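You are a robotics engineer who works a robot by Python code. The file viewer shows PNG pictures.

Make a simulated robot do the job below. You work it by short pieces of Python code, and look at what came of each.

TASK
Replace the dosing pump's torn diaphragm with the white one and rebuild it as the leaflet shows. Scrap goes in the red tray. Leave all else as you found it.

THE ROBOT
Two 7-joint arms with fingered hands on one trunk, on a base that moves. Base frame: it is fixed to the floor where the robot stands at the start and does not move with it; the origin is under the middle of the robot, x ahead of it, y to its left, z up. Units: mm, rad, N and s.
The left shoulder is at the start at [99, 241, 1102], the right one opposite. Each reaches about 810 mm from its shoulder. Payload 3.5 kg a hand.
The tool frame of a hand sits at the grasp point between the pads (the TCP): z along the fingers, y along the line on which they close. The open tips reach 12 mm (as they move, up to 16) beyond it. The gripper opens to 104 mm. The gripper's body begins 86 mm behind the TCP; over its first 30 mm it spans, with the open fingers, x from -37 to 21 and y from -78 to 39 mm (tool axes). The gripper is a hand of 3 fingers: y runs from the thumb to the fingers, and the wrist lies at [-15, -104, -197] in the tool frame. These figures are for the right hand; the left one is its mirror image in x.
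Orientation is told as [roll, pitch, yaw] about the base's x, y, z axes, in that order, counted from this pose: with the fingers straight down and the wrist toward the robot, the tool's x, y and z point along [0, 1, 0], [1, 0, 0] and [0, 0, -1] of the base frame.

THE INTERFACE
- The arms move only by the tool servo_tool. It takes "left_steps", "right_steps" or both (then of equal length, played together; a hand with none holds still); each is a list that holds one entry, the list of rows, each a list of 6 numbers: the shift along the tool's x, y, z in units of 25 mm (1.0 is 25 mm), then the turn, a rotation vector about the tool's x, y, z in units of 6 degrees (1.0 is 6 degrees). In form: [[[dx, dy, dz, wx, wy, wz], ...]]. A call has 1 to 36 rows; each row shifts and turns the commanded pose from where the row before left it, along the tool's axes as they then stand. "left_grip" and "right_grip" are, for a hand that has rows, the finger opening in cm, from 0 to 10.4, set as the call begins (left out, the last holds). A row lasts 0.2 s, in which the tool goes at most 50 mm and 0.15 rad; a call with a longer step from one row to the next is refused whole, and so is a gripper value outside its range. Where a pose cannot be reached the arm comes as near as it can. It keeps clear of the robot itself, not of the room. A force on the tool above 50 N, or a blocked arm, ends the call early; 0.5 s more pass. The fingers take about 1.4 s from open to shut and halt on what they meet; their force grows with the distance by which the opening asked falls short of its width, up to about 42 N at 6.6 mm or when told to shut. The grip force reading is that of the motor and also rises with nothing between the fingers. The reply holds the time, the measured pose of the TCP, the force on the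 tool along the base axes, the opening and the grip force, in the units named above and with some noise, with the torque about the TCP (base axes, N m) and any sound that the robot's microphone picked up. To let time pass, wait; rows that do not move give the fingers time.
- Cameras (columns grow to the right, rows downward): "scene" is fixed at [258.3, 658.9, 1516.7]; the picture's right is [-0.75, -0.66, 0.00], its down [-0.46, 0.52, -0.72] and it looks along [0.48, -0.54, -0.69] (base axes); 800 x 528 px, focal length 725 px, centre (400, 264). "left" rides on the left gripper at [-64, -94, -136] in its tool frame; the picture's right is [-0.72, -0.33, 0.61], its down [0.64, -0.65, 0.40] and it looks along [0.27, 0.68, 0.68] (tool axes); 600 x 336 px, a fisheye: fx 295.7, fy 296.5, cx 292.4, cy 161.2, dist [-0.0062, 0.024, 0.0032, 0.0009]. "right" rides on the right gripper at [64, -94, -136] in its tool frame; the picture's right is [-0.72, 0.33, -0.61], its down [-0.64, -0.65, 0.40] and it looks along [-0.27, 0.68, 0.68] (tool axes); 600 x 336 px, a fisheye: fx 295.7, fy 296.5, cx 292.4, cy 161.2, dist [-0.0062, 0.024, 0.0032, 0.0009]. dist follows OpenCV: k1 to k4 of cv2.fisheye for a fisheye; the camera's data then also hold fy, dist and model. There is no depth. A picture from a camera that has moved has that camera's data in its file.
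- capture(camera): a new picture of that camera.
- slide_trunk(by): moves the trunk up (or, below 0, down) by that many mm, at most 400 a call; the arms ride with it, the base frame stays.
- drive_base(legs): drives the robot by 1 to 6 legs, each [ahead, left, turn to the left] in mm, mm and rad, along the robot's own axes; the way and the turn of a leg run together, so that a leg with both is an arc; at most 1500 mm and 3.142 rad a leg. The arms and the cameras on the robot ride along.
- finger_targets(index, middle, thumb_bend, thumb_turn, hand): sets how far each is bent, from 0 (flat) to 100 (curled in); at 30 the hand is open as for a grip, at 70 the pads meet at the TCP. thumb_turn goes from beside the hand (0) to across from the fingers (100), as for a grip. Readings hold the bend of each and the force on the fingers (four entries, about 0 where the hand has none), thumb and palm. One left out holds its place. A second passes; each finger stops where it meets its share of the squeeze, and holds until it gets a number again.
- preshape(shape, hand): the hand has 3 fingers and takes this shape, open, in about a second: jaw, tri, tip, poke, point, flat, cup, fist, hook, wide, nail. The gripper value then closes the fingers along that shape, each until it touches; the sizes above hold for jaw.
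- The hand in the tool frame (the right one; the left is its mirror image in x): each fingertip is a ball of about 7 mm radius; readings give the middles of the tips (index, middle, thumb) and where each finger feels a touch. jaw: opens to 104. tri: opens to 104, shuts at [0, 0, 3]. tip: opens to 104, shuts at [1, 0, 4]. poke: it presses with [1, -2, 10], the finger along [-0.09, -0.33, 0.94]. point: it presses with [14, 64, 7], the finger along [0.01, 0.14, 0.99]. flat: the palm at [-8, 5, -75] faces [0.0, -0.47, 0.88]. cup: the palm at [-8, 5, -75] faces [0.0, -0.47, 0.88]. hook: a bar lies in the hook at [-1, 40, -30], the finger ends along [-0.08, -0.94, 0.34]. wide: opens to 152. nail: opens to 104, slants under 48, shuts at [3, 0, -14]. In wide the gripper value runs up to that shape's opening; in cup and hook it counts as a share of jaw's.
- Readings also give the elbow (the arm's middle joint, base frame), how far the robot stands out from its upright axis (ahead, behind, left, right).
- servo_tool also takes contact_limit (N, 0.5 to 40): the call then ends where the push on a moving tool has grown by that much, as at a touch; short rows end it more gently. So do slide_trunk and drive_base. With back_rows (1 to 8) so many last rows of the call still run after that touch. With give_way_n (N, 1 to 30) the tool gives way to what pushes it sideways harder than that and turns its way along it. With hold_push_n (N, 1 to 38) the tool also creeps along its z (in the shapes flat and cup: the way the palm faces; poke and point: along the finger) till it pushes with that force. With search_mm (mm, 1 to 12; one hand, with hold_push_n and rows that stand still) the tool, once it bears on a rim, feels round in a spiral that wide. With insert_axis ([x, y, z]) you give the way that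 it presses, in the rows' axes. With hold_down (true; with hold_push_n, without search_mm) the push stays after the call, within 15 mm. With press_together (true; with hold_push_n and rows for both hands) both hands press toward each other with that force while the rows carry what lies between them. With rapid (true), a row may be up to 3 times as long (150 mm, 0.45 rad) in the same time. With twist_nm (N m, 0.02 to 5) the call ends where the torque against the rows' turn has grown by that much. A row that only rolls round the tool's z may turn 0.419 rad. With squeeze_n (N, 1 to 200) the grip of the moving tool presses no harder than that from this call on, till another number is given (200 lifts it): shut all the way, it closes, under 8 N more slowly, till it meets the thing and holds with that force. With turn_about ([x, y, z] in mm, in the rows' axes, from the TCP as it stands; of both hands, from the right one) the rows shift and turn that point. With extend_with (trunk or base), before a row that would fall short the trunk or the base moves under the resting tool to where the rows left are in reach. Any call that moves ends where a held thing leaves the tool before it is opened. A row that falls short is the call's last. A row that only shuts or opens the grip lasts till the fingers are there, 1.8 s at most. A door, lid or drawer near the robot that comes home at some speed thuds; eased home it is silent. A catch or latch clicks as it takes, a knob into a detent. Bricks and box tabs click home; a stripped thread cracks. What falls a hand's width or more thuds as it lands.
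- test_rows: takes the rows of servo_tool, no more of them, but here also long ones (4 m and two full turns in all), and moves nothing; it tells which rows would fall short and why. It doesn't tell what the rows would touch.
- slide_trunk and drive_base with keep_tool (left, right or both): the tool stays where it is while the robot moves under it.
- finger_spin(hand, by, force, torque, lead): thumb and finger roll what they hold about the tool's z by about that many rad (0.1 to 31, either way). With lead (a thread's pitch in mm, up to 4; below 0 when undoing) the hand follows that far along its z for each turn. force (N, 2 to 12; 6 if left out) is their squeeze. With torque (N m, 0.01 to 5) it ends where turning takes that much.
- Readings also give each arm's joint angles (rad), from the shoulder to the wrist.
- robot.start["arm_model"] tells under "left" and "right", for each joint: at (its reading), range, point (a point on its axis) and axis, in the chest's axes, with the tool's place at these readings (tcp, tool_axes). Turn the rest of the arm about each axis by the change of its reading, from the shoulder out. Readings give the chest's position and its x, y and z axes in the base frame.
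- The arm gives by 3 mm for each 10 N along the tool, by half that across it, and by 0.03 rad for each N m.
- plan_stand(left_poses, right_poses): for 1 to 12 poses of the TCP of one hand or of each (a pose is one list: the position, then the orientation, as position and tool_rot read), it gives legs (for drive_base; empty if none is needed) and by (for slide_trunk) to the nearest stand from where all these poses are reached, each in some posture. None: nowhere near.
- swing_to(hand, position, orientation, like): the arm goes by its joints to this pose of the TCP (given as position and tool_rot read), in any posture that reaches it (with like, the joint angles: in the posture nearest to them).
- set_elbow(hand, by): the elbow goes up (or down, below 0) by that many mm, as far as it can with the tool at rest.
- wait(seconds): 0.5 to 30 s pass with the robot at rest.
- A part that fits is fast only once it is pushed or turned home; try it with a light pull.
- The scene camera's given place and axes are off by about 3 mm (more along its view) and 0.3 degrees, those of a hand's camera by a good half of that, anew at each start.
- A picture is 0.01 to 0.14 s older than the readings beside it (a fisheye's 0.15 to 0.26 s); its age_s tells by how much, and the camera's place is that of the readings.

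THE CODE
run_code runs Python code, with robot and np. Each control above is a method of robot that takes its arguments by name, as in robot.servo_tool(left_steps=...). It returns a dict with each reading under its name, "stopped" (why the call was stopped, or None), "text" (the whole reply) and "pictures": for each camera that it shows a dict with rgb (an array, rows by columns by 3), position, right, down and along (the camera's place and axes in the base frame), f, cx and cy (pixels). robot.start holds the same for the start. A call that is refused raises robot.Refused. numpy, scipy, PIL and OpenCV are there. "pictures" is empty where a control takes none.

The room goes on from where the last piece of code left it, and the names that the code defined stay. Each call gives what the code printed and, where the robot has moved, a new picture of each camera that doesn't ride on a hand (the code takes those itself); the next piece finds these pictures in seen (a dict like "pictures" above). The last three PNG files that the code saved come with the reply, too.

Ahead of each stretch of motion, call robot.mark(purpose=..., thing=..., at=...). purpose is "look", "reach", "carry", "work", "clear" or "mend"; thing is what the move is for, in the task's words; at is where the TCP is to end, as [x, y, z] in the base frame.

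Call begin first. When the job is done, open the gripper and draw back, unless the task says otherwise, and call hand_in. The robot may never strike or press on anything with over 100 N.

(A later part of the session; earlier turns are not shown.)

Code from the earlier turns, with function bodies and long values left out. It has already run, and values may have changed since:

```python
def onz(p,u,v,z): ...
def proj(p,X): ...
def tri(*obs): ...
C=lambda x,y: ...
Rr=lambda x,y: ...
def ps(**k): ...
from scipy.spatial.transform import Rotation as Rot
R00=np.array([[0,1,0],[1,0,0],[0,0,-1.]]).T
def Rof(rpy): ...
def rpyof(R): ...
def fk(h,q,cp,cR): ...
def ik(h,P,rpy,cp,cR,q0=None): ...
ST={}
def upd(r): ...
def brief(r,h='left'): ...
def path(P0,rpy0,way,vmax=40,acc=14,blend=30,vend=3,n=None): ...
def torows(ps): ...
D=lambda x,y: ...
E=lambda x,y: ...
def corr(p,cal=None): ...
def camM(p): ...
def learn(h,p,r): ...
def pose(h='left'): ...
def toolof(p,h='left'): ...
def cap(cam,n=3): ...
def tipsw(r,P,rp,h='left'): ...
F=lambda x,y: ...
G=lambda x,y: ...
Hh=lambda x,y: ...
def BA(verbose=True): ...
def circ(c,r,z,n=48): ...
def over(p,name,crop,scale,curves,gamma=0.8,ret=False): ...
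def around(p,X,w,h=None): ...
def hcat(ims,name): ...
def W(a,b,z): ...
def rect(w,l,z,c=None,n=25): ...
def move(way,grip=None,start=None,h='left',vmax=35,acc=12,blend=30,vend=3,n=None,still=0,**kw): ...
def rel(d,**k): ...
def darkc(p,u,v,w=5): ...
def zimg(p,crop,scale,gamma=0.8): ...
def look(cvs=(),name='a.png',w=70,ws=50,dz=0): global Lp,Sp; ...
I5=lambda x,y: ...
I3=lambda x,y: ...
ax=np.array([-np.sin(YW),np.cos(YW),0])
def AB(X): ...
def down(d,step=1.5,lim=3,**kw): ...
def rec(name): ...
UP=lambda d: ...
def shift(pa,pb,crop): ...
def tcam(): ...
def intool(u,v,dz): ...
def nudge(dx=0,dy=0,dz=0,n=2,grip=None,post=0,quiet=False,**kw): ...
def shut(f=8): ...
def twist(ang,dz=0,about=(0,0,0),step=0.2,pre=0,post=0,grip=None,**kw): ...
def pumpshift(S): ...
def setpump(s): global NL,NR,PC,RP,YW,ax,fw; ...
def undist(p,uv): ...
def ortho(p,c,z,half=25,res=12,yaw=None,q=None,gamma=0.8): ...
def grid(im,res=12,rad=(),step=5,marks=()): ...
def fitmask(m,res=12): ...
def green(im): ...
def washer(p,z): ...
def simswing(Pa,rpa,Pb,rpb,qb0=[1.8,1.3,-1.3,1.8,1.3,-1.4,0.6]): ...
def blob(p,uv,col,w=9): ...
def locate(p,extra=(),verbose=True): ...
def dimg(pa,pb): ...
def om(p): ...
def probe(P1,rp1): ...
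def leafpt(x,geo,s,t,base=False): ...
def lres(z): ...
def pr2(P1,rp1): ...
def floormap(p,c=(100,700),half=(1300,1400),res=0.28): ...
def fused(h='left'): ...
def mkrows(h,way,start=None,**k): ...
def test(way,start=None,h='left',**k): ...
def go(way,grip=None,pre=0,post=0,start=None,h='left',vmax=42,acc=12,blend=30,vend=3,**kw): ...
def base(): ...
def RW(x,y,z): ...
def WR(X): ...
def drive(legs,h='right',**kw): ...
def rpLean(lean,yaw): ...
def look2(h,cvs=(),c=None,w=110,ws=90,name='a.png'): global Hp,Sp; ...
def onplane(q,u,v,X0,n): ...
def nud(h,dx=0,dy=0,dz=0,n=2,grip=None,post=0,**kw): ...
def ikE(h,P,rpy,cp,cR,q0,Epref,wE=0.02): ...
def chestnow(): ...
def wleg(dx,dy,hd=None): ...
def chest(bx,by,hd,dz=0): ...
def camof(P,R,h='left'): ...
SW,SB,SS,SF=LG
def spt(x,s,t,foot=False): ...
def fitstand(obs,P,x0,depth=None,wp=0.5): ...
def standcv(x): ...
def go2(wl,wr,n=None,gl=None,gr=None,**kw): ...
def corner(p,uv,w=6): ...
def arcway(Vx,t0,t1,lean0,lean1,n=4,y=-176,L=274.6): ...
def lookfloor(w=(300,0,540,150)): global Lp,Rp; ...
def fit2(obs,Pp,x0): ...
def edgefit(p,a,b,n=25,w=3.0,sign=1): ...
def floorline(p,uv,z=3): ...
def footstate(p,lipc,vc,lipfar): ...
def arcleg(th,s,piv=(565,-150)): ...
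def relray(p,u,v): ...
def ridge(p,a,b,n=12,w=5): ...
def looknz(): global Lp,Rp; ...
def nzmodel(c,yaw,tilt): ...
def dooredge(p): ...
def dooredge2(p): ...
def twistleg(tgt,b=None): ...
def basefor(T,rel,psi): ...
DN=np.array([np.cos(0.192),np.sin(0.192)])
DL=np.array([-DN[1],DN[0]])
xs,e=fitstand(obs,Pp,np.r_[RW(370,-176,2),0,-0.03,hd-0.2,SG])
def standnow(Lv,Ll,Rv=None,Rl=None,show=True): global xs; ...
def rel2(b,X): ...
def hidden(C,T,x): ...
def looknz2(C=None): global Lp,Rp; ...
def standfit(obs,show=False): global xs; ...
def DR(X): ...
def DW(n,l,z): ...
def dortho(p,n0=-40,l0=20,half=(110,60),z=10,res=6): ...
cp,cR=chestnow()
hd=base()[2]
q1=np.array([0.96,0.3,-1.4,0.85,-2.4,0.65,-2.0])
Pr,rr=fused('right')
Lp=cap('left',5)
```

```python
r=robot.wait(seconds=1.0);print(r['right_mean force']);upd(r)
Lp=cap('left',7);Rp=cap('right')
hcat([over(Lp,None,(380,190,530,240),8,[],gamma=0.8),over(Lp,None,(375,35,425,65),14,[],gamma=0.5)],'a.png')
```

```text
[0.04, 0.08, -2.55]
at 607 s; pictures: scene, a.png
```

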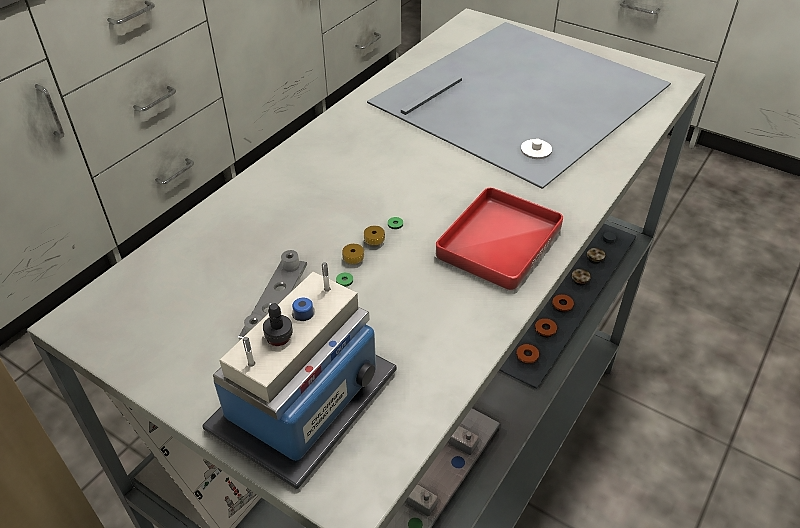

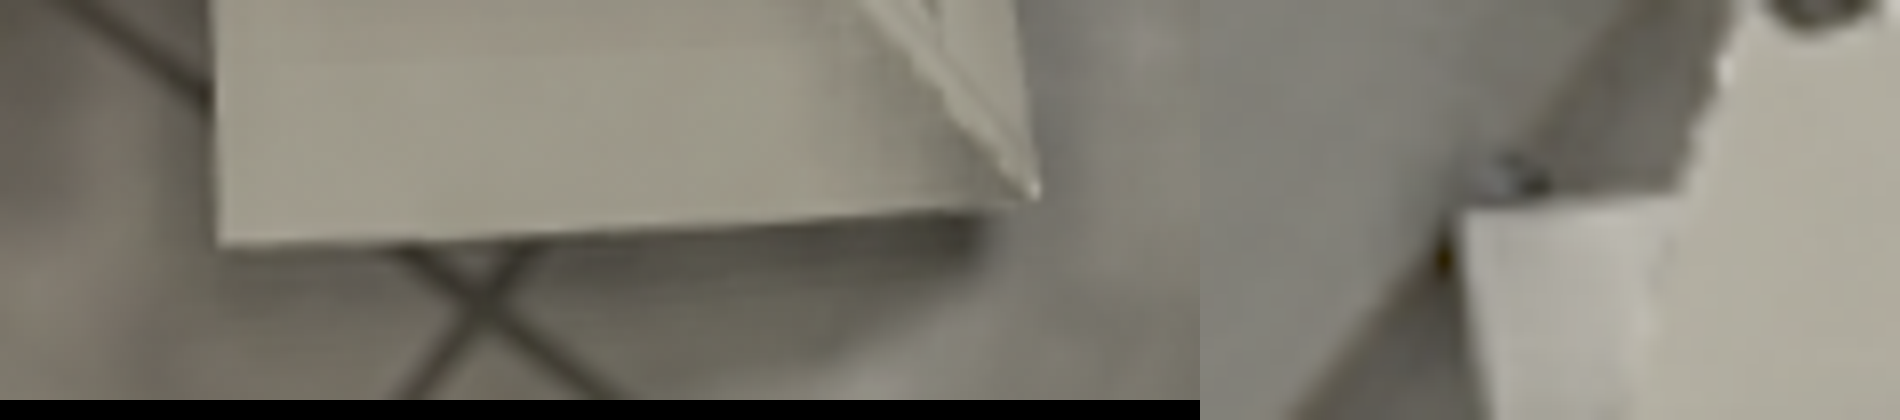

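```python
Pl,rl=fused('left');VIEWL=(WR(Pl),np.array(rl)-[0,0,base()[2]]);print(DR(Pl),rl)
rpd=rpLean(-0.85,0.192);Rd=Rof(rpd)
tips=np.array(ST['left_fingertips']);lead=max((Rd@t)@np.r_[DN,0] for t in tips)+7;print('lead',lead)
for l_,z_ in ((330,520),(330,580),(280,560)):
    w=[(DW(-lead-25,l_,z_),rpd),(DW(-lead+5,l_,z_),rpd)]
    q,e,m=ik('left',*w[1],*chestnow(),np.array(ST['left_joint angles']));pts=fk('left',q,*chestnow())[2]
    print(l_,z_,test(w),q.round(2),round(e,1),DR(pts[3]),DR(pts[5]))
print(DR(np.array(ST['right_elbow'])),DR(fk('right',np.array(ST['right_joint angles']),*chestnow())[2][5]))
```

```text
[-265.3  437.   384.1] [-0.25  0.16 -0.19]
lead 28.031791229146716
330 520 True [ 1.18  0.02 -1.34  0.77  1.3   0.42 -0.43] 0.0 [-482.   369.3  710.3] [-240.1  345.1  571.7]
330 580 True [ 1.07  0.09 -1.02  1.11 -1.31 -0.19  1.91] 0.0 [-511.1  378.2  693.3] [-240.1  345.1  631.7]
280 560 True [ 1.11  0.04 -1.23  1.06  1.82  0.37 -1.11] 0.0 [-496.9  366.   697.2] [-240.1  295.1  611.7]
[-208.4  -14.3  703.8] [-132.3  135.3  479.7]
at 607 s; pictures: scene
```

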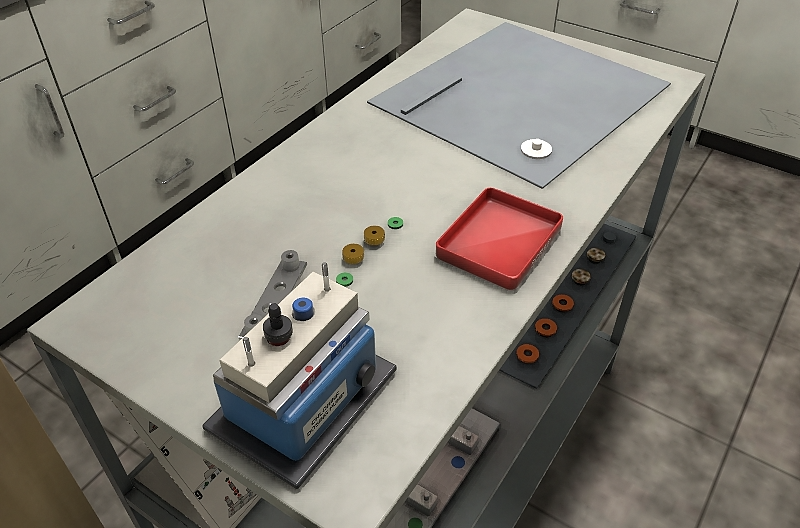

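```python
rpd=rpLean(-0.75,0.192);Rd=Rof(rpd);lead=max((Rd@t)@np.r_[DN,0] for t in tips)+7
robot.mark(purpose='mend',thing='fallen nozzle (give its rim room at the door)',at=[float(v) for v in DW(-lead+4,345,520)])
r=go([(DW(-lead-10,345,520),rpd)],h='left',vmax=32,acc=10)
assert r['stopped'] is None
print(DR(fused('left')[0]),lead,dooredge2(cap('scene')))
r=go([(DW(-lead+3,345,520),rpd)],h='left',vmax=1.6,acc=2,vend=1.2,contact_limit=5,post=2)
print(DR(fused('left')[0]),dooredge2(cap('scene')))
```

```text
t 610.2 stop: None | P [746.5, 1176.7, 520.1] rot [0.009, -0.746, 0.19] F [-0.4, 0.2, 0.0] T [0.02, 0.01, -0.01] gap 40.3 gf 0.1 
    tips [[-6.0, 27.3, 4.0], [10.3, 27.2, 4.1], [0.0, -27.8, 3.1]] ff [0.0, 0.1, 0.1, 0.0, 0.0, 0.0]
    > right_touch: [[6.3, 0.3, 4.2], [-11.0, -0.9, 5.1], [-0.4, -3.8, 2.9]]
    > left joints allow a turn about the tool's z of: [1.222, 0.0]
    > stops so far: 1
    rows 14 camP [ 747.4 1175.3  518.8] [0.0048, -0.7463, 0.1883] q [1.058, 0.08, -1.023, 0.965, 1.489, 0.141, -0.894] elbow [279.5, 1111.4, 691.2]
[-39.8 344.7 519.2] 29.701661160348642 [13.4 25.3 37.9 50.3 62.6 87.2 87.2 99.5]
t 612.8 stop: None | P [758.8, 1179.5, 521.6] rot [-0.004, -0.753, 0.196] F [-0.6, -0.1, 0.3] T [0.0, 0.01, 0.0] gap 40.8 gf 0.0 
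    tips [[-6.0, 27.3, 4.0], [10.4, 27.6, 4.1], [0.0, -27.8, 3.1]] ff [0.0, 0.0, 0.0, 0.0, 0.0, 0.0]
    > left_mean force: [-0.54, -0.41, -0.01]
    > right_mean force: [-0.02, 0.04, -2.86]
    > right_touch: [[6.0, 0.1, 4.7], [-11.6, -0.9, 5.6], [0.2, -4.3, 1.8]]
    > left joints allow a turn about the tool's z of: [0.873, -1.92]
    > stops so far: 1
    rows 9 camP [ 758.8 1178.5  520. ] [-0.0044, -0.7501, 0.1956] q [1.145, 0.054, -1.147, 0.862, 1.396, 0.204, -0.667] elbow [294.9, 1119.7, 704.8]
[-27.6 345.4 520.5] [ 5.7 18.1 30.7 43.3 55.9  nan 81.1 93.6]
at 614 s; pictures: scene
```

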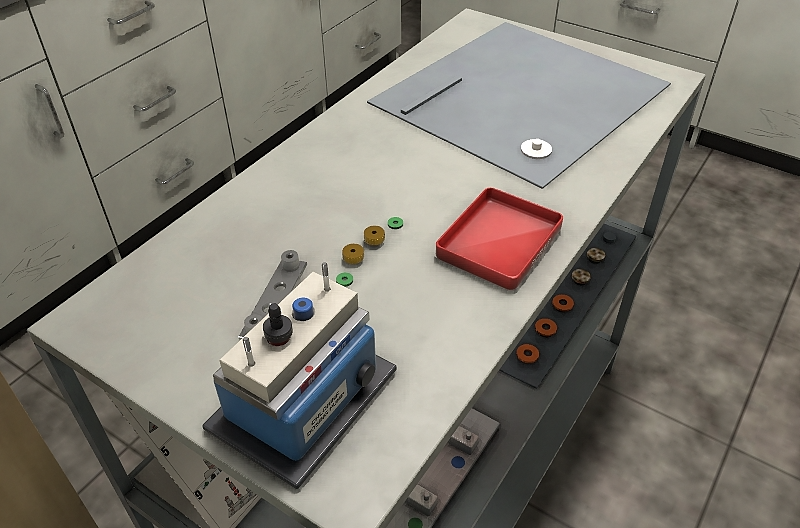

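```python
hd=base()[2]
RL=rpyof(Rot.from_euler('z',hd).as_matrix()@Rot.from_euler('y',0.3).as_matrix()@Rot.from_euler('z',-1.0).as_matrix()@R00)
robot.mark(purpose='mend',thing='fallen nozzle (turn it side-on at the door)',at=[float(v) for v in RW(615,130,400)])
r=go([(RW(615,130,400),RL)],h='left',vmax=32,acc=10)
Lp=cap('left',5);Rp=cap('right');print(dooredge2(cap('scene')))
dortho(Lp,n0=-25,l0=-20,z=20).save('a.png');over(Lp,'b.png',(0,0,600,336),1.5,[],gamma=0.6)
```

```text
t 616.7 stop: None | P [529.9, 1226.8, 399.1] rot [-0.253, 0.153, -0.194] F [0.3, 1.3, 0.0] T [0.03, 0.0, -0.03] gap 40.8 gf 0.1 
    tips [[-6.0, 27.3, 4.0], [11.5, 26.5, 3.7], [0.0, -27.8, 3.1]] ff [0.0, 0.0, 0.0, 0.0, 0.0, 0.0]
    > right_touch: [[5.7, 0.0, 3.6], [-11.2, -1.2, 5.3], [-0.2, -4.4, 2.0]]
    > left joints allow a turn about the tool's z of: [0.175, -0.349]
    > stops so far: 1
    rows 14 camP [ 530.  1225.3  399.6] [-0.2527, 0.1528, -0.1974] q [1.522, 0.298, -1.965, 0.724, 2.377, -0.653, -0.974] elbow [277.6, 1207.0, 778.0]
[ 5.7 18.1 30.7 43.3 55.9  nan 81.2 93.6]
at 617 s; pictures: scene, a.png, b.png
```

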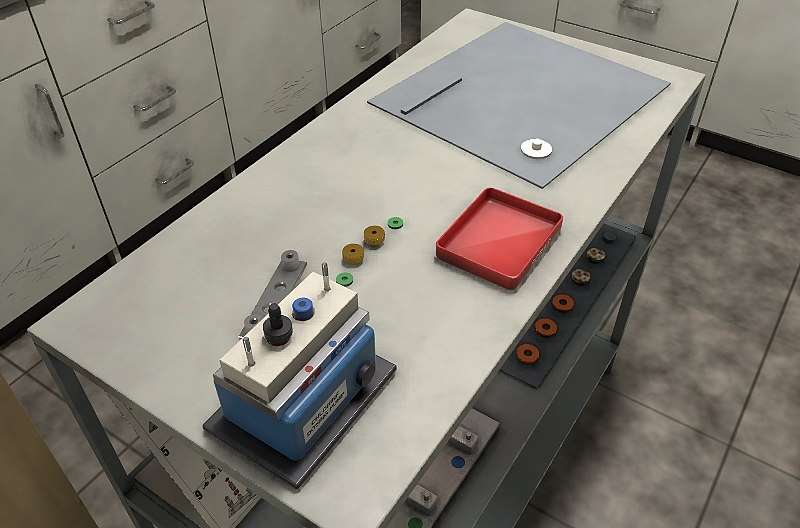

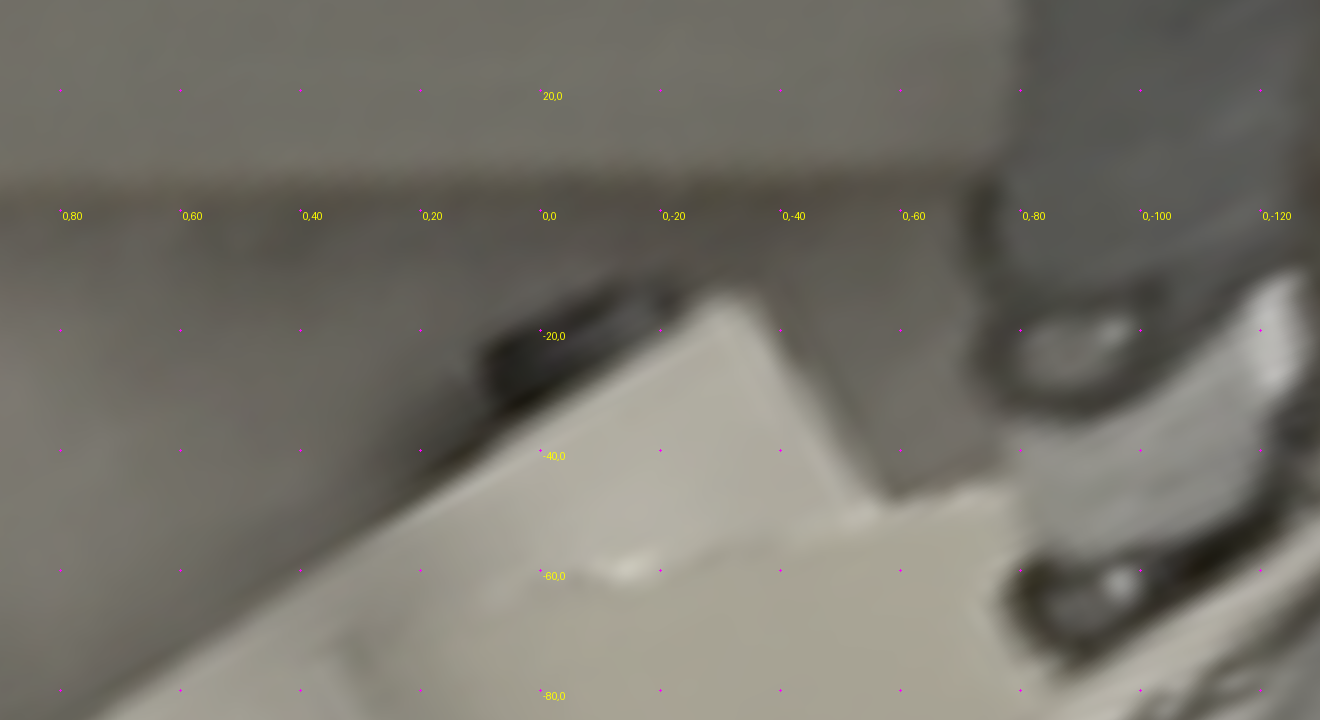

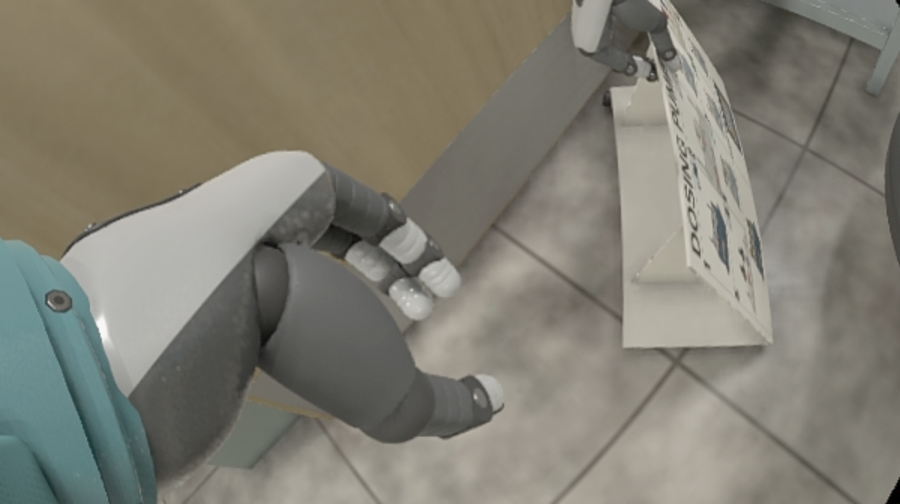

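```python
Pr,rr=fused('right');pr=WR(Pr);print(pr)
r=go([(RW(pr[0]-36,pr[1]-12,pr[2]),rr),(RW(pr[0]-38,pr[1]-14,244),rr)],h='right',vmax=10,acc=5,blend=5,post=3)
Lp=cap('left',5);Rp=cap('right')
dortho(Lp,n0=-35,l0=-20,z=8).save('a.png');over(Lp,'b.png',(330,0,600,250),3,[],gamma=0.6)
```

```text
[ 484.3 -162.1  260.1]
t 618.8 stop: None | P [641.8, 894.1, 245.7] rot [-0.001, 0.685, 0.832] F [-0.3, -0.4, -2.3] T [0.09, -0.08, 0.06] gap 0.0 gf 32.3 
    tips [[5.1, 2.9, 4.0], [-10.8, 2.4, 3.8], [0.3, -7.7, 3.4]] ff [20.2, 12.2, 0.0, 0.1, 31.0, 0.1]
    > left_mean force: [0.32, 0.14, 0.14]
    > right_mean force: [0.0, -0.02, -2.63]
    > right_touch: [[5.7, 0.3, 3.7], [-10.8, -0.4, 5.2], [-0.6, -4.5, 2.0]]
    > right joints allow a turn about the tool's z of: [0.524, -0.175]
    > stops so far: 1
    rows 7 camP [639.2 892.8 244.2] [0.0015, 0.6857, 0.8304] q [1.194, 0.215, -2.049, 0.707, -1.744, 0.604, -2.363] elbow [664.2, 767.2, 700.7]
at 619 s; pictures: scene, a.png, b.png
```

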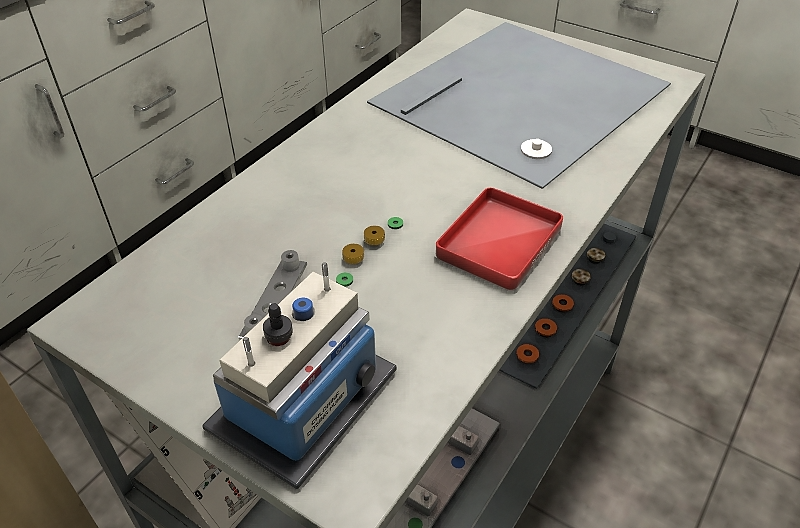

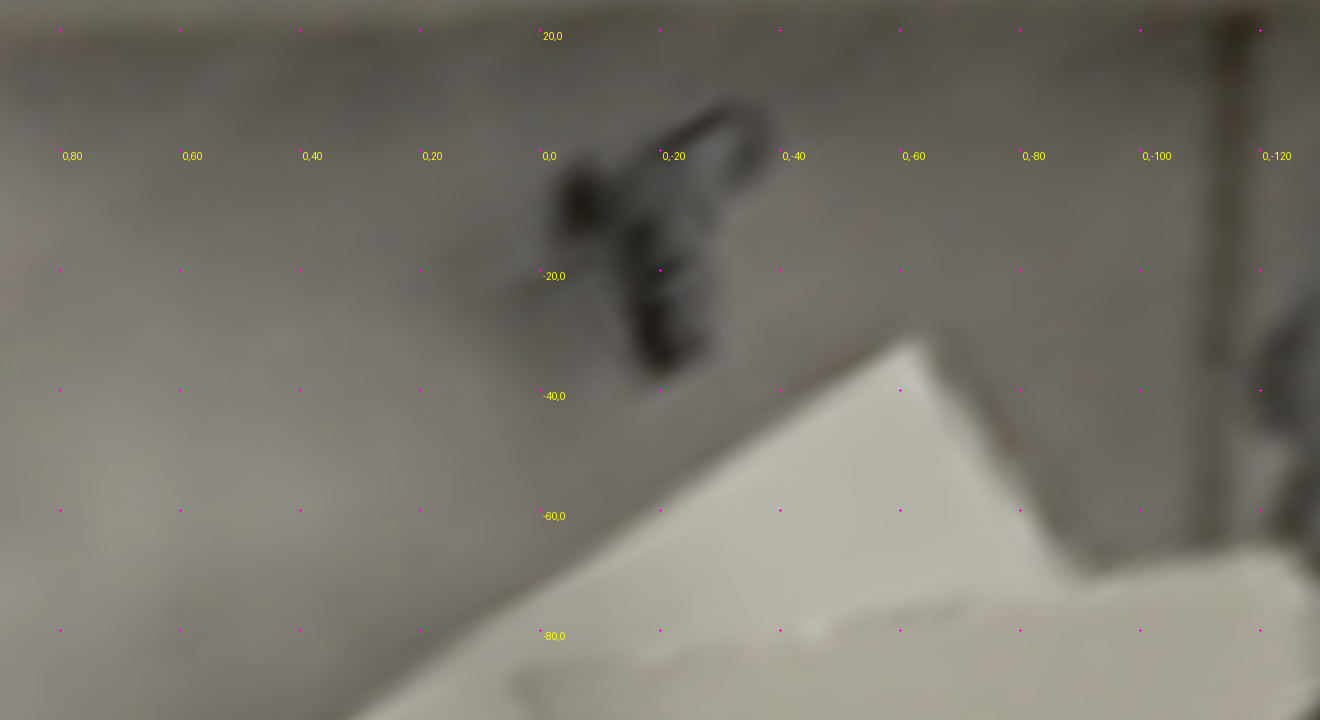

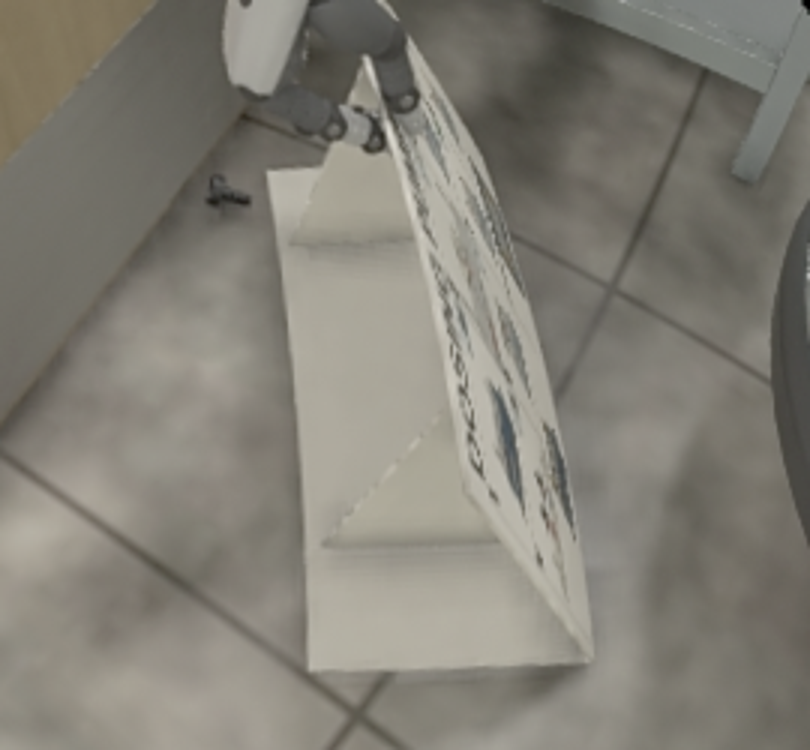

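```python
def dd(deg,s): return s*(np.cos(np.radians(deg))*DN+np.sin(np.radians(deg))*DL)
r=drive([wleg(*dd(20,15)),wleg(*dd(76,48))],contact_limit=4)
Lp=cap('left',5);Rp=cap('right')
dortho(Lp,n0=-25,l0=20,z=8).save('a.png');print(dooredge2(cap('scene')))
```

```text
t 621.1 stop: None | P [657.5, 948.5, 244.8] rot [0.0, 0.685, 0.829] F [-0.6, 0.7, -3.3] T [0.1, -0.08, -0.02] gap 0.0 gf 32.3 
    tips [[5.1, 2.9, 4.0], [-10.8, 2.4, 3.8], [0.3, -7.7, 3.4]] ff [20.7, 12.1, 0.0, 0.1, 31.5, 0.0]
    > right_touch: [[5.6, -0.1, 3.7], [-10.9, -0.9, 4.7], [-0.4, -4.1, 1.7]]
    > stops so far: 1
    base [226.6, 739.6, 0.823] stands out [679.0, 240.0, 376.0, 354.0]
[ 5.8 18.1 30.7 43.3 55.9  nan 81.1 93.6]
at 621 s; pictures: scene, a.png
```

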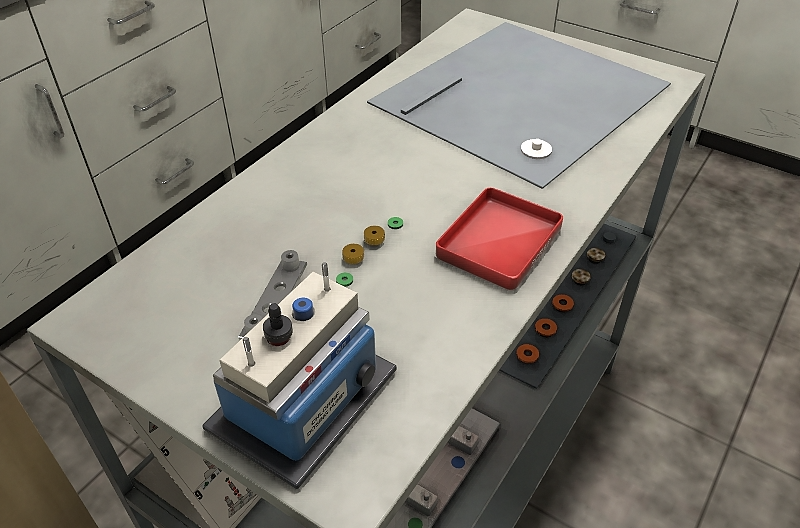

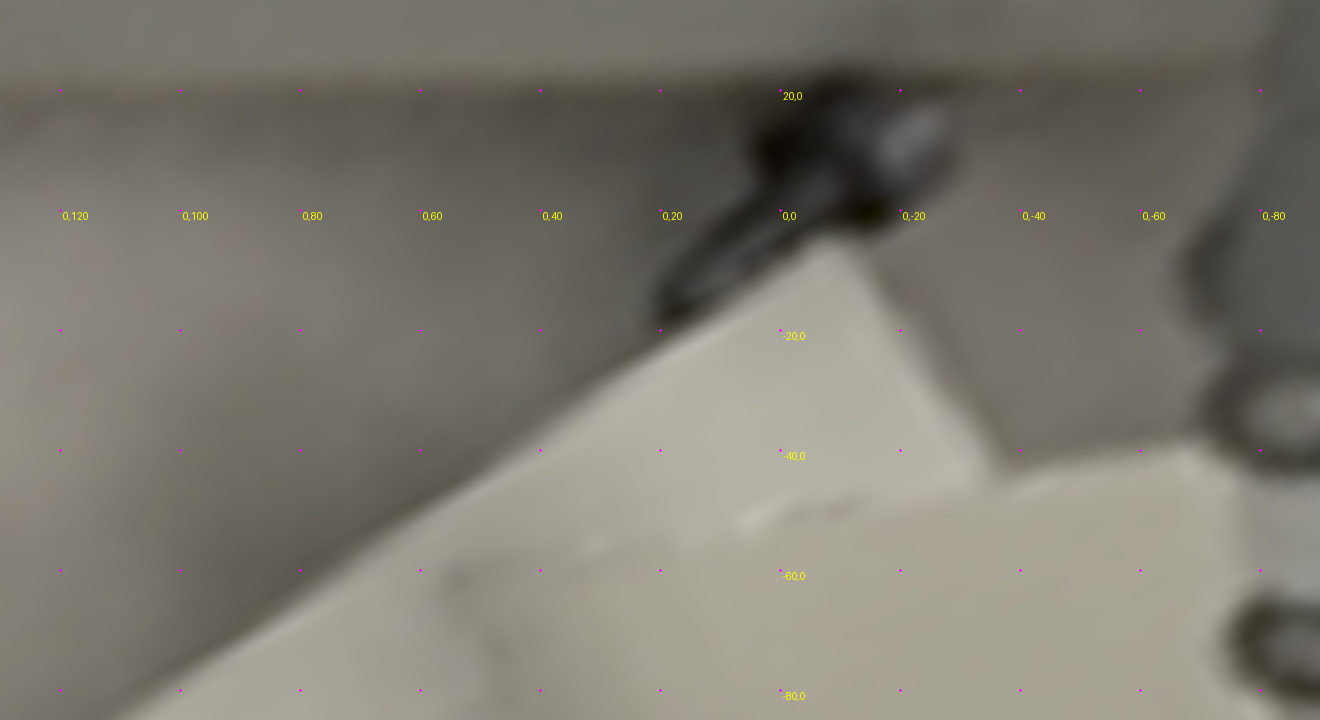

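```python
r=drive([wleg(*dd(88,33))],contact_limit=4)
Lp=cap('left',5);Rp=cap('right')
dortho(Lp,n0=-25,l0=20,z=8).save('a.png');print(dooredge2(cap('scene')))
```

```text
t 622.5 stop: None | P [650.0, 981.1, 244.2] rot [0.0, 0.685, 0.829] F [0.5, -0.2, -3.7] T [0.11, -0.05, 0.01] gap 0.0 gf 32.3 
    tips [[5.1, 2.9, 4.0], [-10.8, 2.4, 3.8], [0.3, -7.7, 3.4]] ff [20.6, 12.2, 0.0, 0.1, 31.4, 0.0]
    > right_touch: [[5.9, 0.5, 4.8], [-10.7, -0.8, 4.9], [0.6, -4.5, 2.4]]
    > stops so far: 1
    base [222.5, 774.9, 0.828] stands out [679.0, 240.0, 376.0, 354.0]
[ 5.7 18.1 30.7 43.4 55.9 82.1 81.  93.6]
at 623 s; pictures: scene, a.png
```

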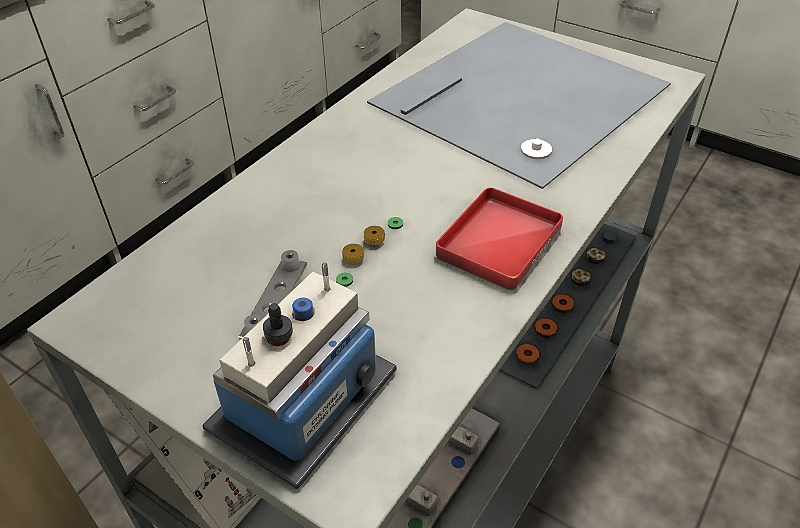

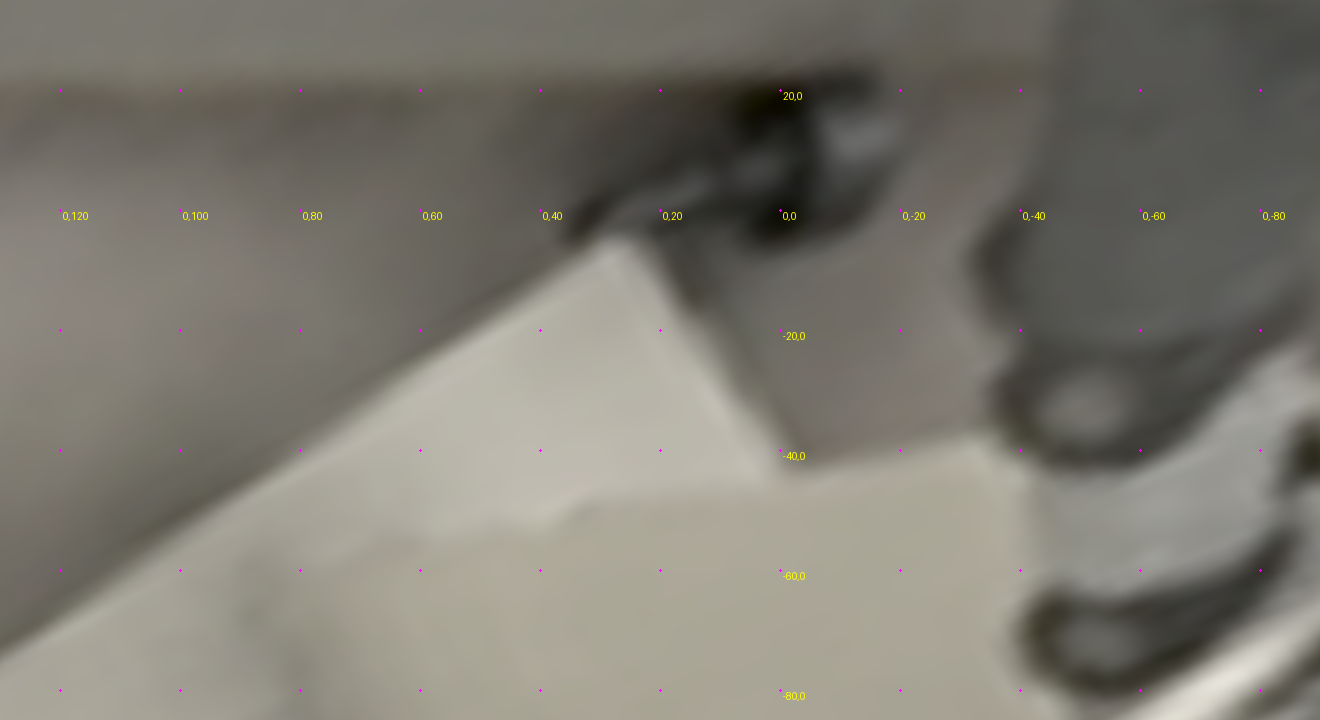

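```python
DA=0.213;NZD=DW(4,8,14)
Pr,rr=fused('right');pr=WR(Pr);print(pr)
tg=basefor(DW(17.5,8,0)[:2],(598,-176+40),DA);print(tg)
def trace(b0,lg,n=6):
    for f in np.linspace(0,1,n):
        th=lg[2]*f;Vm=np.array([[np.sin(th),-(1-np.cos(th))],[1-np.cos(th),np.sin(th)]])/lg[2] if abs(lg[2])>1e-6 else f*np.eye(2)
        d=Vm@np.array(lg[:2]);c,s=np.cos(b0[2]),np.sin(b0[2]);yield np.r_[b0[:2]+np.array([c*d[0]-s*d[1],s*d[0]+c*d[1]]),b0[2]+th]
def at(b,x,y): c,s=np.cos(b[2]),np.sin(b[2]);return np.array([b[0]+c*x-s*y,b[1]+s*x+c*y,0])
b1=base()+np.r_[-30*DN,0];lg=twistleg(tg,b1);print(lg)
for b in trace(b1,lg,7):
    dn=lambda X:round(float(DR(X)[0]-17.5+0.021*DR(X)[1]))
    print('nozzle rel',rel2(b,NZD).round(),'LR',dn(at(b,pr[0]+62,-385)),'LL',dn(at(b,pr[0]+62,33)),'knuckle',dn(at(b,pr[0]+92,-176)),'left hand',dn(at(b,553,240)),'cart VR',round(at(b,pr[0]-130,-385)@ax-385),'LR',round(at(b,pr[0]+62,-385)@ax-385),'elbow',round(at(b,380,-355)@ax-385),'leg',np.linalg.norm(b[:2]-[497,461]).round())
hd=base()[2];Rm=Rof((0,0,hd-1.3));c=camof(RW(500,240,240),Rm);print(proj(c,RW(557,-136,13)),WR(c['position']),test([(RW(500,240,240),(0,0,hd-1.3))]))
```

```text
[ 441.2 -175.7  243.9]
[253.92 862.21   0.21]
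[np.float64(100.64899555034476), np.float64(51.24523814210211), np.float64(-0.615)]
nozzle rel [ 509. -430.   14.] LR -44 LL -285 knuckle -140 left hand -364 cart VR 247 LR 368 elbow 313 leg 433.0
nozzle rel [ 534. -385.   14.] LR -40 LL -245 knuckle -116 left hand -303 cart VR 214 LR 320 elbow 277 leg 442.0
nozzle rel [ 554. -338.   14.] LR -41 LL -208 knuckle -97 left hand -245 cart VR 183 LR 271 elbow 241 leg 449.0
nozzle rel [ 569. -289.   14.] LR -47 LL -174 knuckle -82 left hand -189 cart VR 152 LR 223 elbow 205 leg 456.0
nozzle rel [ 580. -238.   14.] LR -58 LL -144 knuckle -72 left hand -137 cart VR 123 LR 175 elbow 170 leg 462.0
nozzle rel [ 585. -187.   14.] LR -74 LL -117 knuckle -66 left hand -89 cart VR 95 LR 128 elbow 136 leg 466.0
nozzle rel [ 585. -136.   14.] LR -95 LL -95 knuckle -65 left hand -45 cart VR 69 LR 82 elbow 104 leg 469.0
left hand would fall short: row 8, 9 (row 8: the arm is stretched; short by 17.0 mm and 0.035 rad; no clear posture reaches the last pose from here; it does with the base 200.0 mm ahead and 0.0 to the left; with extend_with the robot looks for a place from which the rows are in reach)
[[318.9   85.65]] [413.2 313.5 376. ] False
at 623 s; pictures: scene
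```

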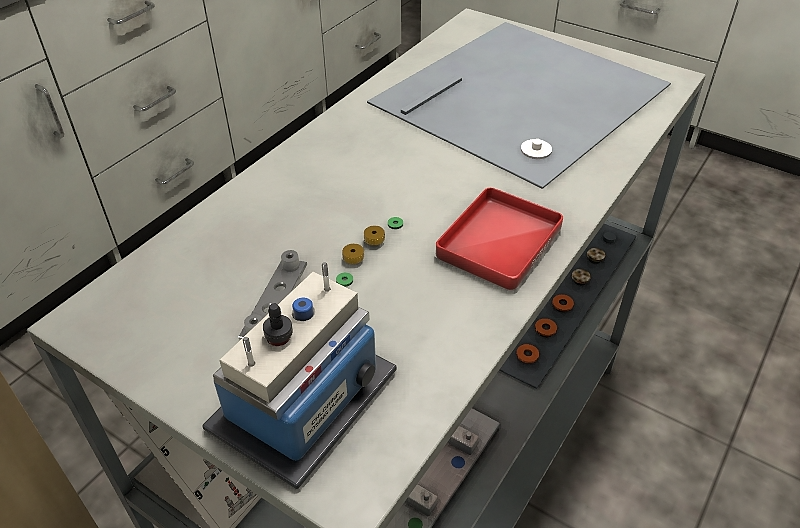

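```python
best=None
for P_,yw in (((497,240,255),-1.15),((497,230,270),-1.15),((497,240,250),-1.0),((490,245,235),-1.0)):
    c=camof(RW(*P_),Rof((0,0,hd+yw)));ok=test([(RW(*P_),(0,0,hd+yw))],vmax=26,acc=8);print(P_,yw,proj(c,RW(557,-136,13)).round(),WR(c['position']),ok)
    if ok and best is None: best=(P_,yw)
robot.mark(purpose='mend',thing='fallen nozzle (scoop it onto the stand against the door)',at=[float(v) for v in DW(-90,-32,244)])
r=go([(RW(*best[0]),(0,0,hd+best[1]))],h='left',vmax=26,acc=8)
assert r['stopped'] is None
b1=base()+np.r_[-30*DN,0]
r=drive([wleg(*(-30*DN)),twistleg(tg,b1)],contact_limit=4)
Lp=cap('left',5);Rp=cap('right');print(dooredge2(cap('scene')))
hcat([over(Lp,None,(0,0,600,336),1.5,[],gamma=0.6),over(Rp,None,(0,0,600,336),1.5,[],gamma=0.6)],'a.png')
```

```text
(497, 240, 255) -1.15 [[345.  74.]] [400.2 299.7 391. ] True
(497, 230, 270) -1.15 [[349.  82.]] [400.2 289.7 406. ] True
(497, 240, 250) -1.0 [[368.  59.]] [392.4 284.5 386. ] True
(490, 245, 235) -1.0 [[361.  53.]] [385.4 289.5 371. ] True
t 625.3 stop: None | P [381.6, 1303.5, 255.2] rot [0.0, 0.0, -0.322] F [-0.1, -0.5, 0.1] T [0.03, 0.0, -0.01] gap 40.8 gf 0.1 
    tips [[-6.0, 27.3, 4.0], [11.5, 26.5, 3.7], [0.0, -27.8, 3.1]] ff [0.1, 0.0, 0.0, 0.0, 0.1, 0.1]
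    > right_touch: [[6.1, -0.1, 3.3], [-10.9, -0.9, 5.1], [-0.1, -4.0, 1.8]]
    > left joints allow a turn about the tool's z of: [0.175, -2.793]
    > stops so far: 1
    rows 12 camP [ 381.8 1304.1  255. ] [0.0001, -0.0019, -0.3234] q [0.937, 0.466, -1.351, 0.611, 2.41, -0.538, -1.977] elbow [174.5, 1242.7, 686.8]
t 631.5 stop: None | P [723.5, 785.8, 244.7] rot [-0.001, 0.685, 0.223] F [0.7, -0.1, -2.4] T [0.02, -0.14, -0.02] gap 0.0 gf 31.9 
    tips [[5.1, 2.9, 4.0], [-10.8, 2.4, 3.8], [1.5, -7.4, 3.0]] ff [20.2, 12.8, 0.0, 0.0, 31.7, 0.0]
    > right_touch: [[6.4, -0.5, 4.3], [-10.7, -1.0, 5.3], [-0.2, -4.0, 2.3]]
    > stops so far: 1
    base [249.7, 862.0, 0.22] stands out [543.0, 240.0, 418.0, 354.0]
[ 5.7 18.1 30.7 43.4 55.9  nan 81.1 93.6]
at 631 s; pictures: scene, a.png
```

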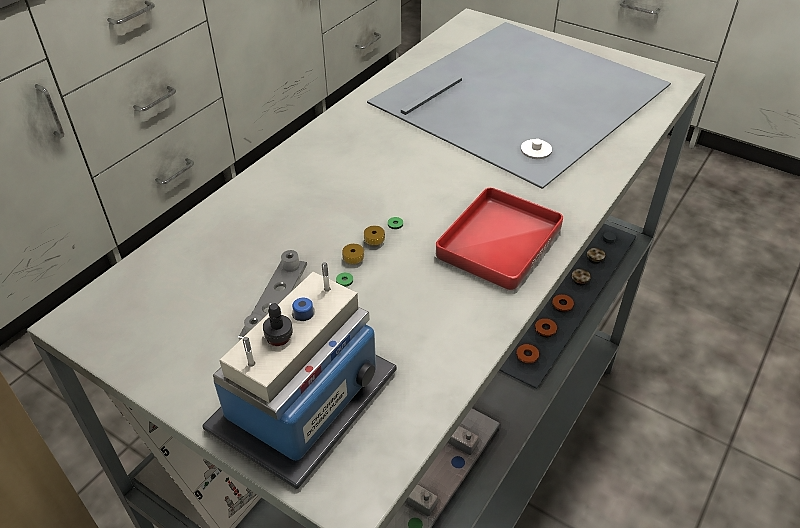

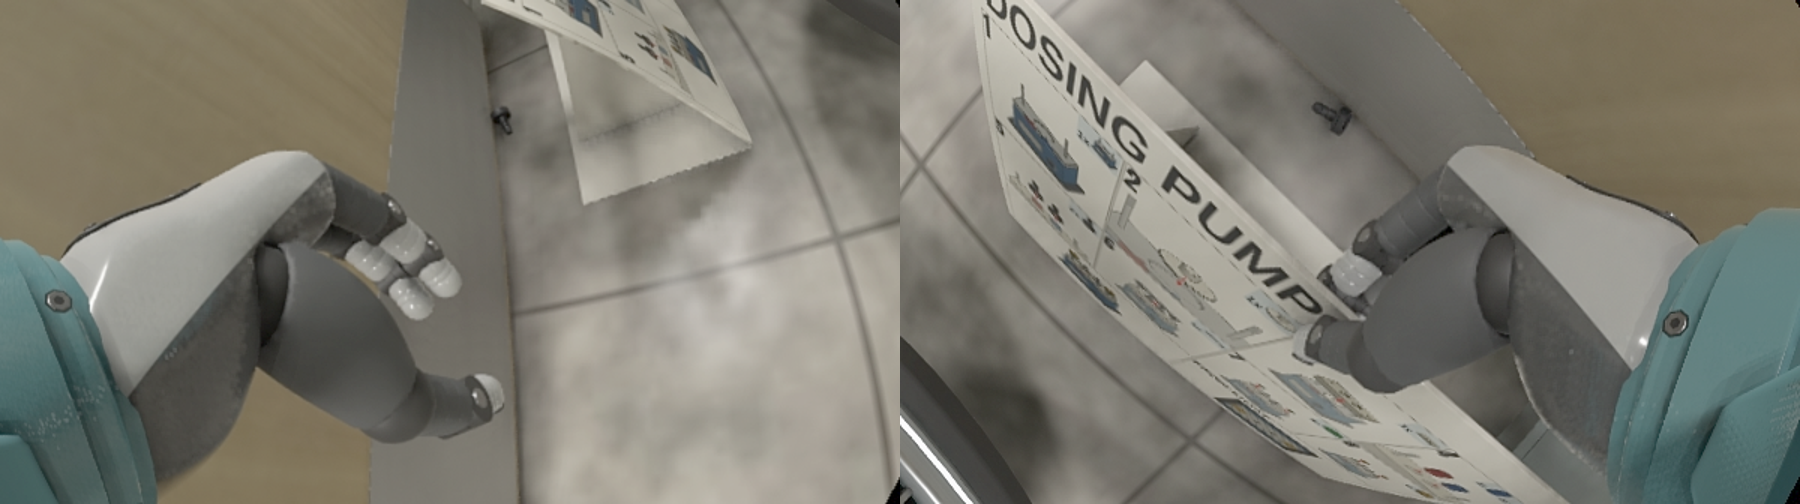

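```python
def doorrel():
    out=[]
    for u,v in ridge(Lp,(330,110),(342,215),n=4,w=12): out.append(WR(onz(corr(Lp),u,v,14)))
    return np.array(out)
print(doorrel())
standfit([(Lp,'LL',(389,136.3)),(Lp,'VL',(501,96.5)),(Rp,'LL',(163.7,40)),(Rp,'VL',(74,143.5))]);print([WR(spt(xs,*a)) for a in [(SW/2,SF,1),(-SW/2,SF,1)]])
print('cap',WR(onz(corr(Rp),293,80,15)),WR(onz(corr(Lp),333.5,76.5,15)),'tip',WR(onz(corr(Rp),277,70.5,6)))
hd=base()[2];Pr,rr=fused('right');pr=WR(Pr)
w=[(RW(pr[0]+20,pr[1],244),rpLean(0.55,DA)),(RW(492,pr[1],241.5),rpLean(0.38,DA))]
r=go(w,h='right',vmax=12,acc=5,post=3);print(r['stands out'],WR(fused('right')[0]))
Lp=cap('left',5);Rp=cap('right')
hcat([over(Lp,None,(310,20,530,160),4,[],gamma=0.6),over(Rp,None,(150,20,370,160),4,[],gamma=0.6)],'a.png')
```

```text
[[601.7 -67.   14. ]
 [602.   12.4  14. ]
 [601.5  80.3  14. ]
 [601.8 140.4  14. ]]
[588.931, 757.19, 6.343, -0.024, 0.007, 0.185, -2.395, 271.931] [ 0.8 -0.7 -0.  -0.9 -1.   0.5  1.1 -2.1  0.   0.  -0.1 -0.2  0.2] yaw rel hand -0.037
{'VL': [-273.0, 173.4, 1.3], 'VR': [-275.8, -244.6, 11.4], 'LL': [-83.2, 172.1, -0.2], 'LR': [-86.0, -245.9, 10.0]}
[array([505.2,  25.9,  -0.2]), array([ 490.7, -391.8,   10. ])]
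cap [ 584.3 -151.1   15. ] [ 585.9 -148.7   15. ] tip [ 581.1 -125.8    6. ]
t 634.3 stop: None | P [769.0, 796.2, 243.2] rot [0.001, 0.379, 0.217] F [0.4, 0.2, -2.0] T [0.0, 0.01, 0.02] gap 0.0 gf 31.4 
    tips [[5.4, 4.4, 4.2], [-12.1, 3.8, 4.4], [0.4, -6.8, 2.2]] ff [18.7, 13.5, 0.0, 0.1, 31.4, 0.0]
    > left_mean force: [-0.36, -0.13, -0.08]
    > right_mean force: [-0.11, 0.28, -2.38]
    > right_touch: [[6.4, 0.2, 2.9], [-10.9, -1.5, 3.8], [0.2, -3.6, 3.3]]
    > right joints allow a turn about the tool's z of: [0.698, -0.349]
    > stops so far: 1
    rows 11 camP [768.4 797.  241.5] [0.0018, 0.3805, 0.2196] q [1.215, 0.265, -2.114, 0.853, -2.429, 0.469, -1.676] elbow [676.0, 656.5, 705.7]
[562.0, 240.0, 418.0, 372.0] [ 492.2 -177.1  242.4]
at 634 s; pictures: scene, a.png
```

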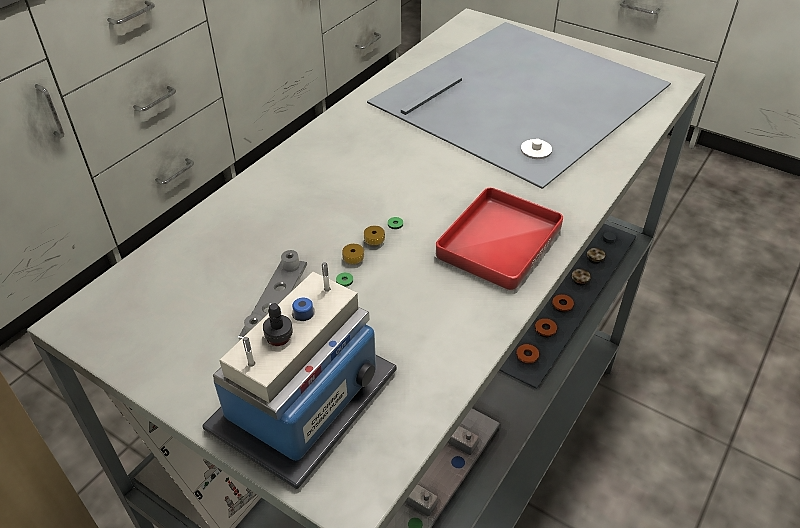

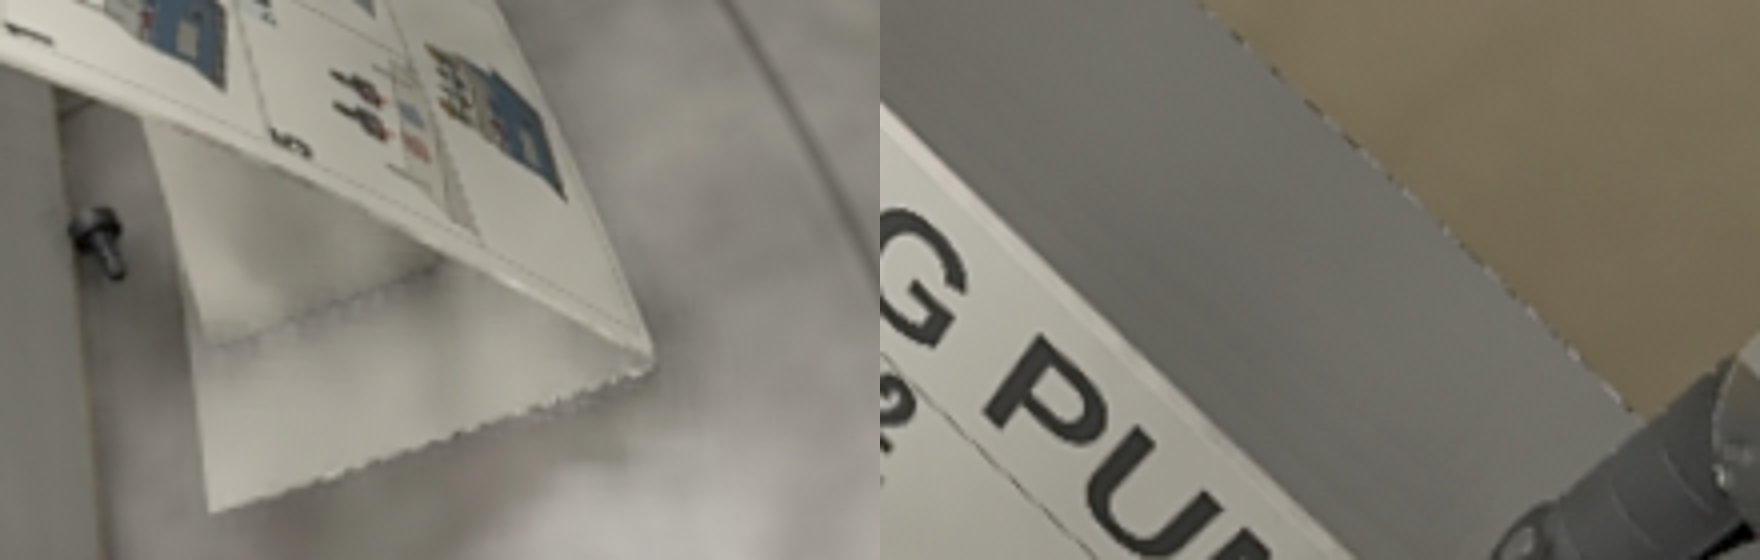

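```python
footstate(Lp,(362.4,147.9),(473.4,110.8),(357.5,100))
hcat([over(Lp,None,(0,0,600,336),1.5,[],gamma=0.6),over(Rp,None,(0,0,600,336),1.5,[],gamma=0.6)],'a.png')
print(doorrel())
```

```text
side dir -0.0526 lip dir -0.054 corner [556.5  32. ] V [365.3  40.9   3. ] res 0.7 1.38
[[601.1 -66.8  14. ]
 [601.4  12.6  14. ]
 [600.9  80.5  14. ]
 [601.3 140.5  14. ]]
at 634 s; pictures: a.png
```

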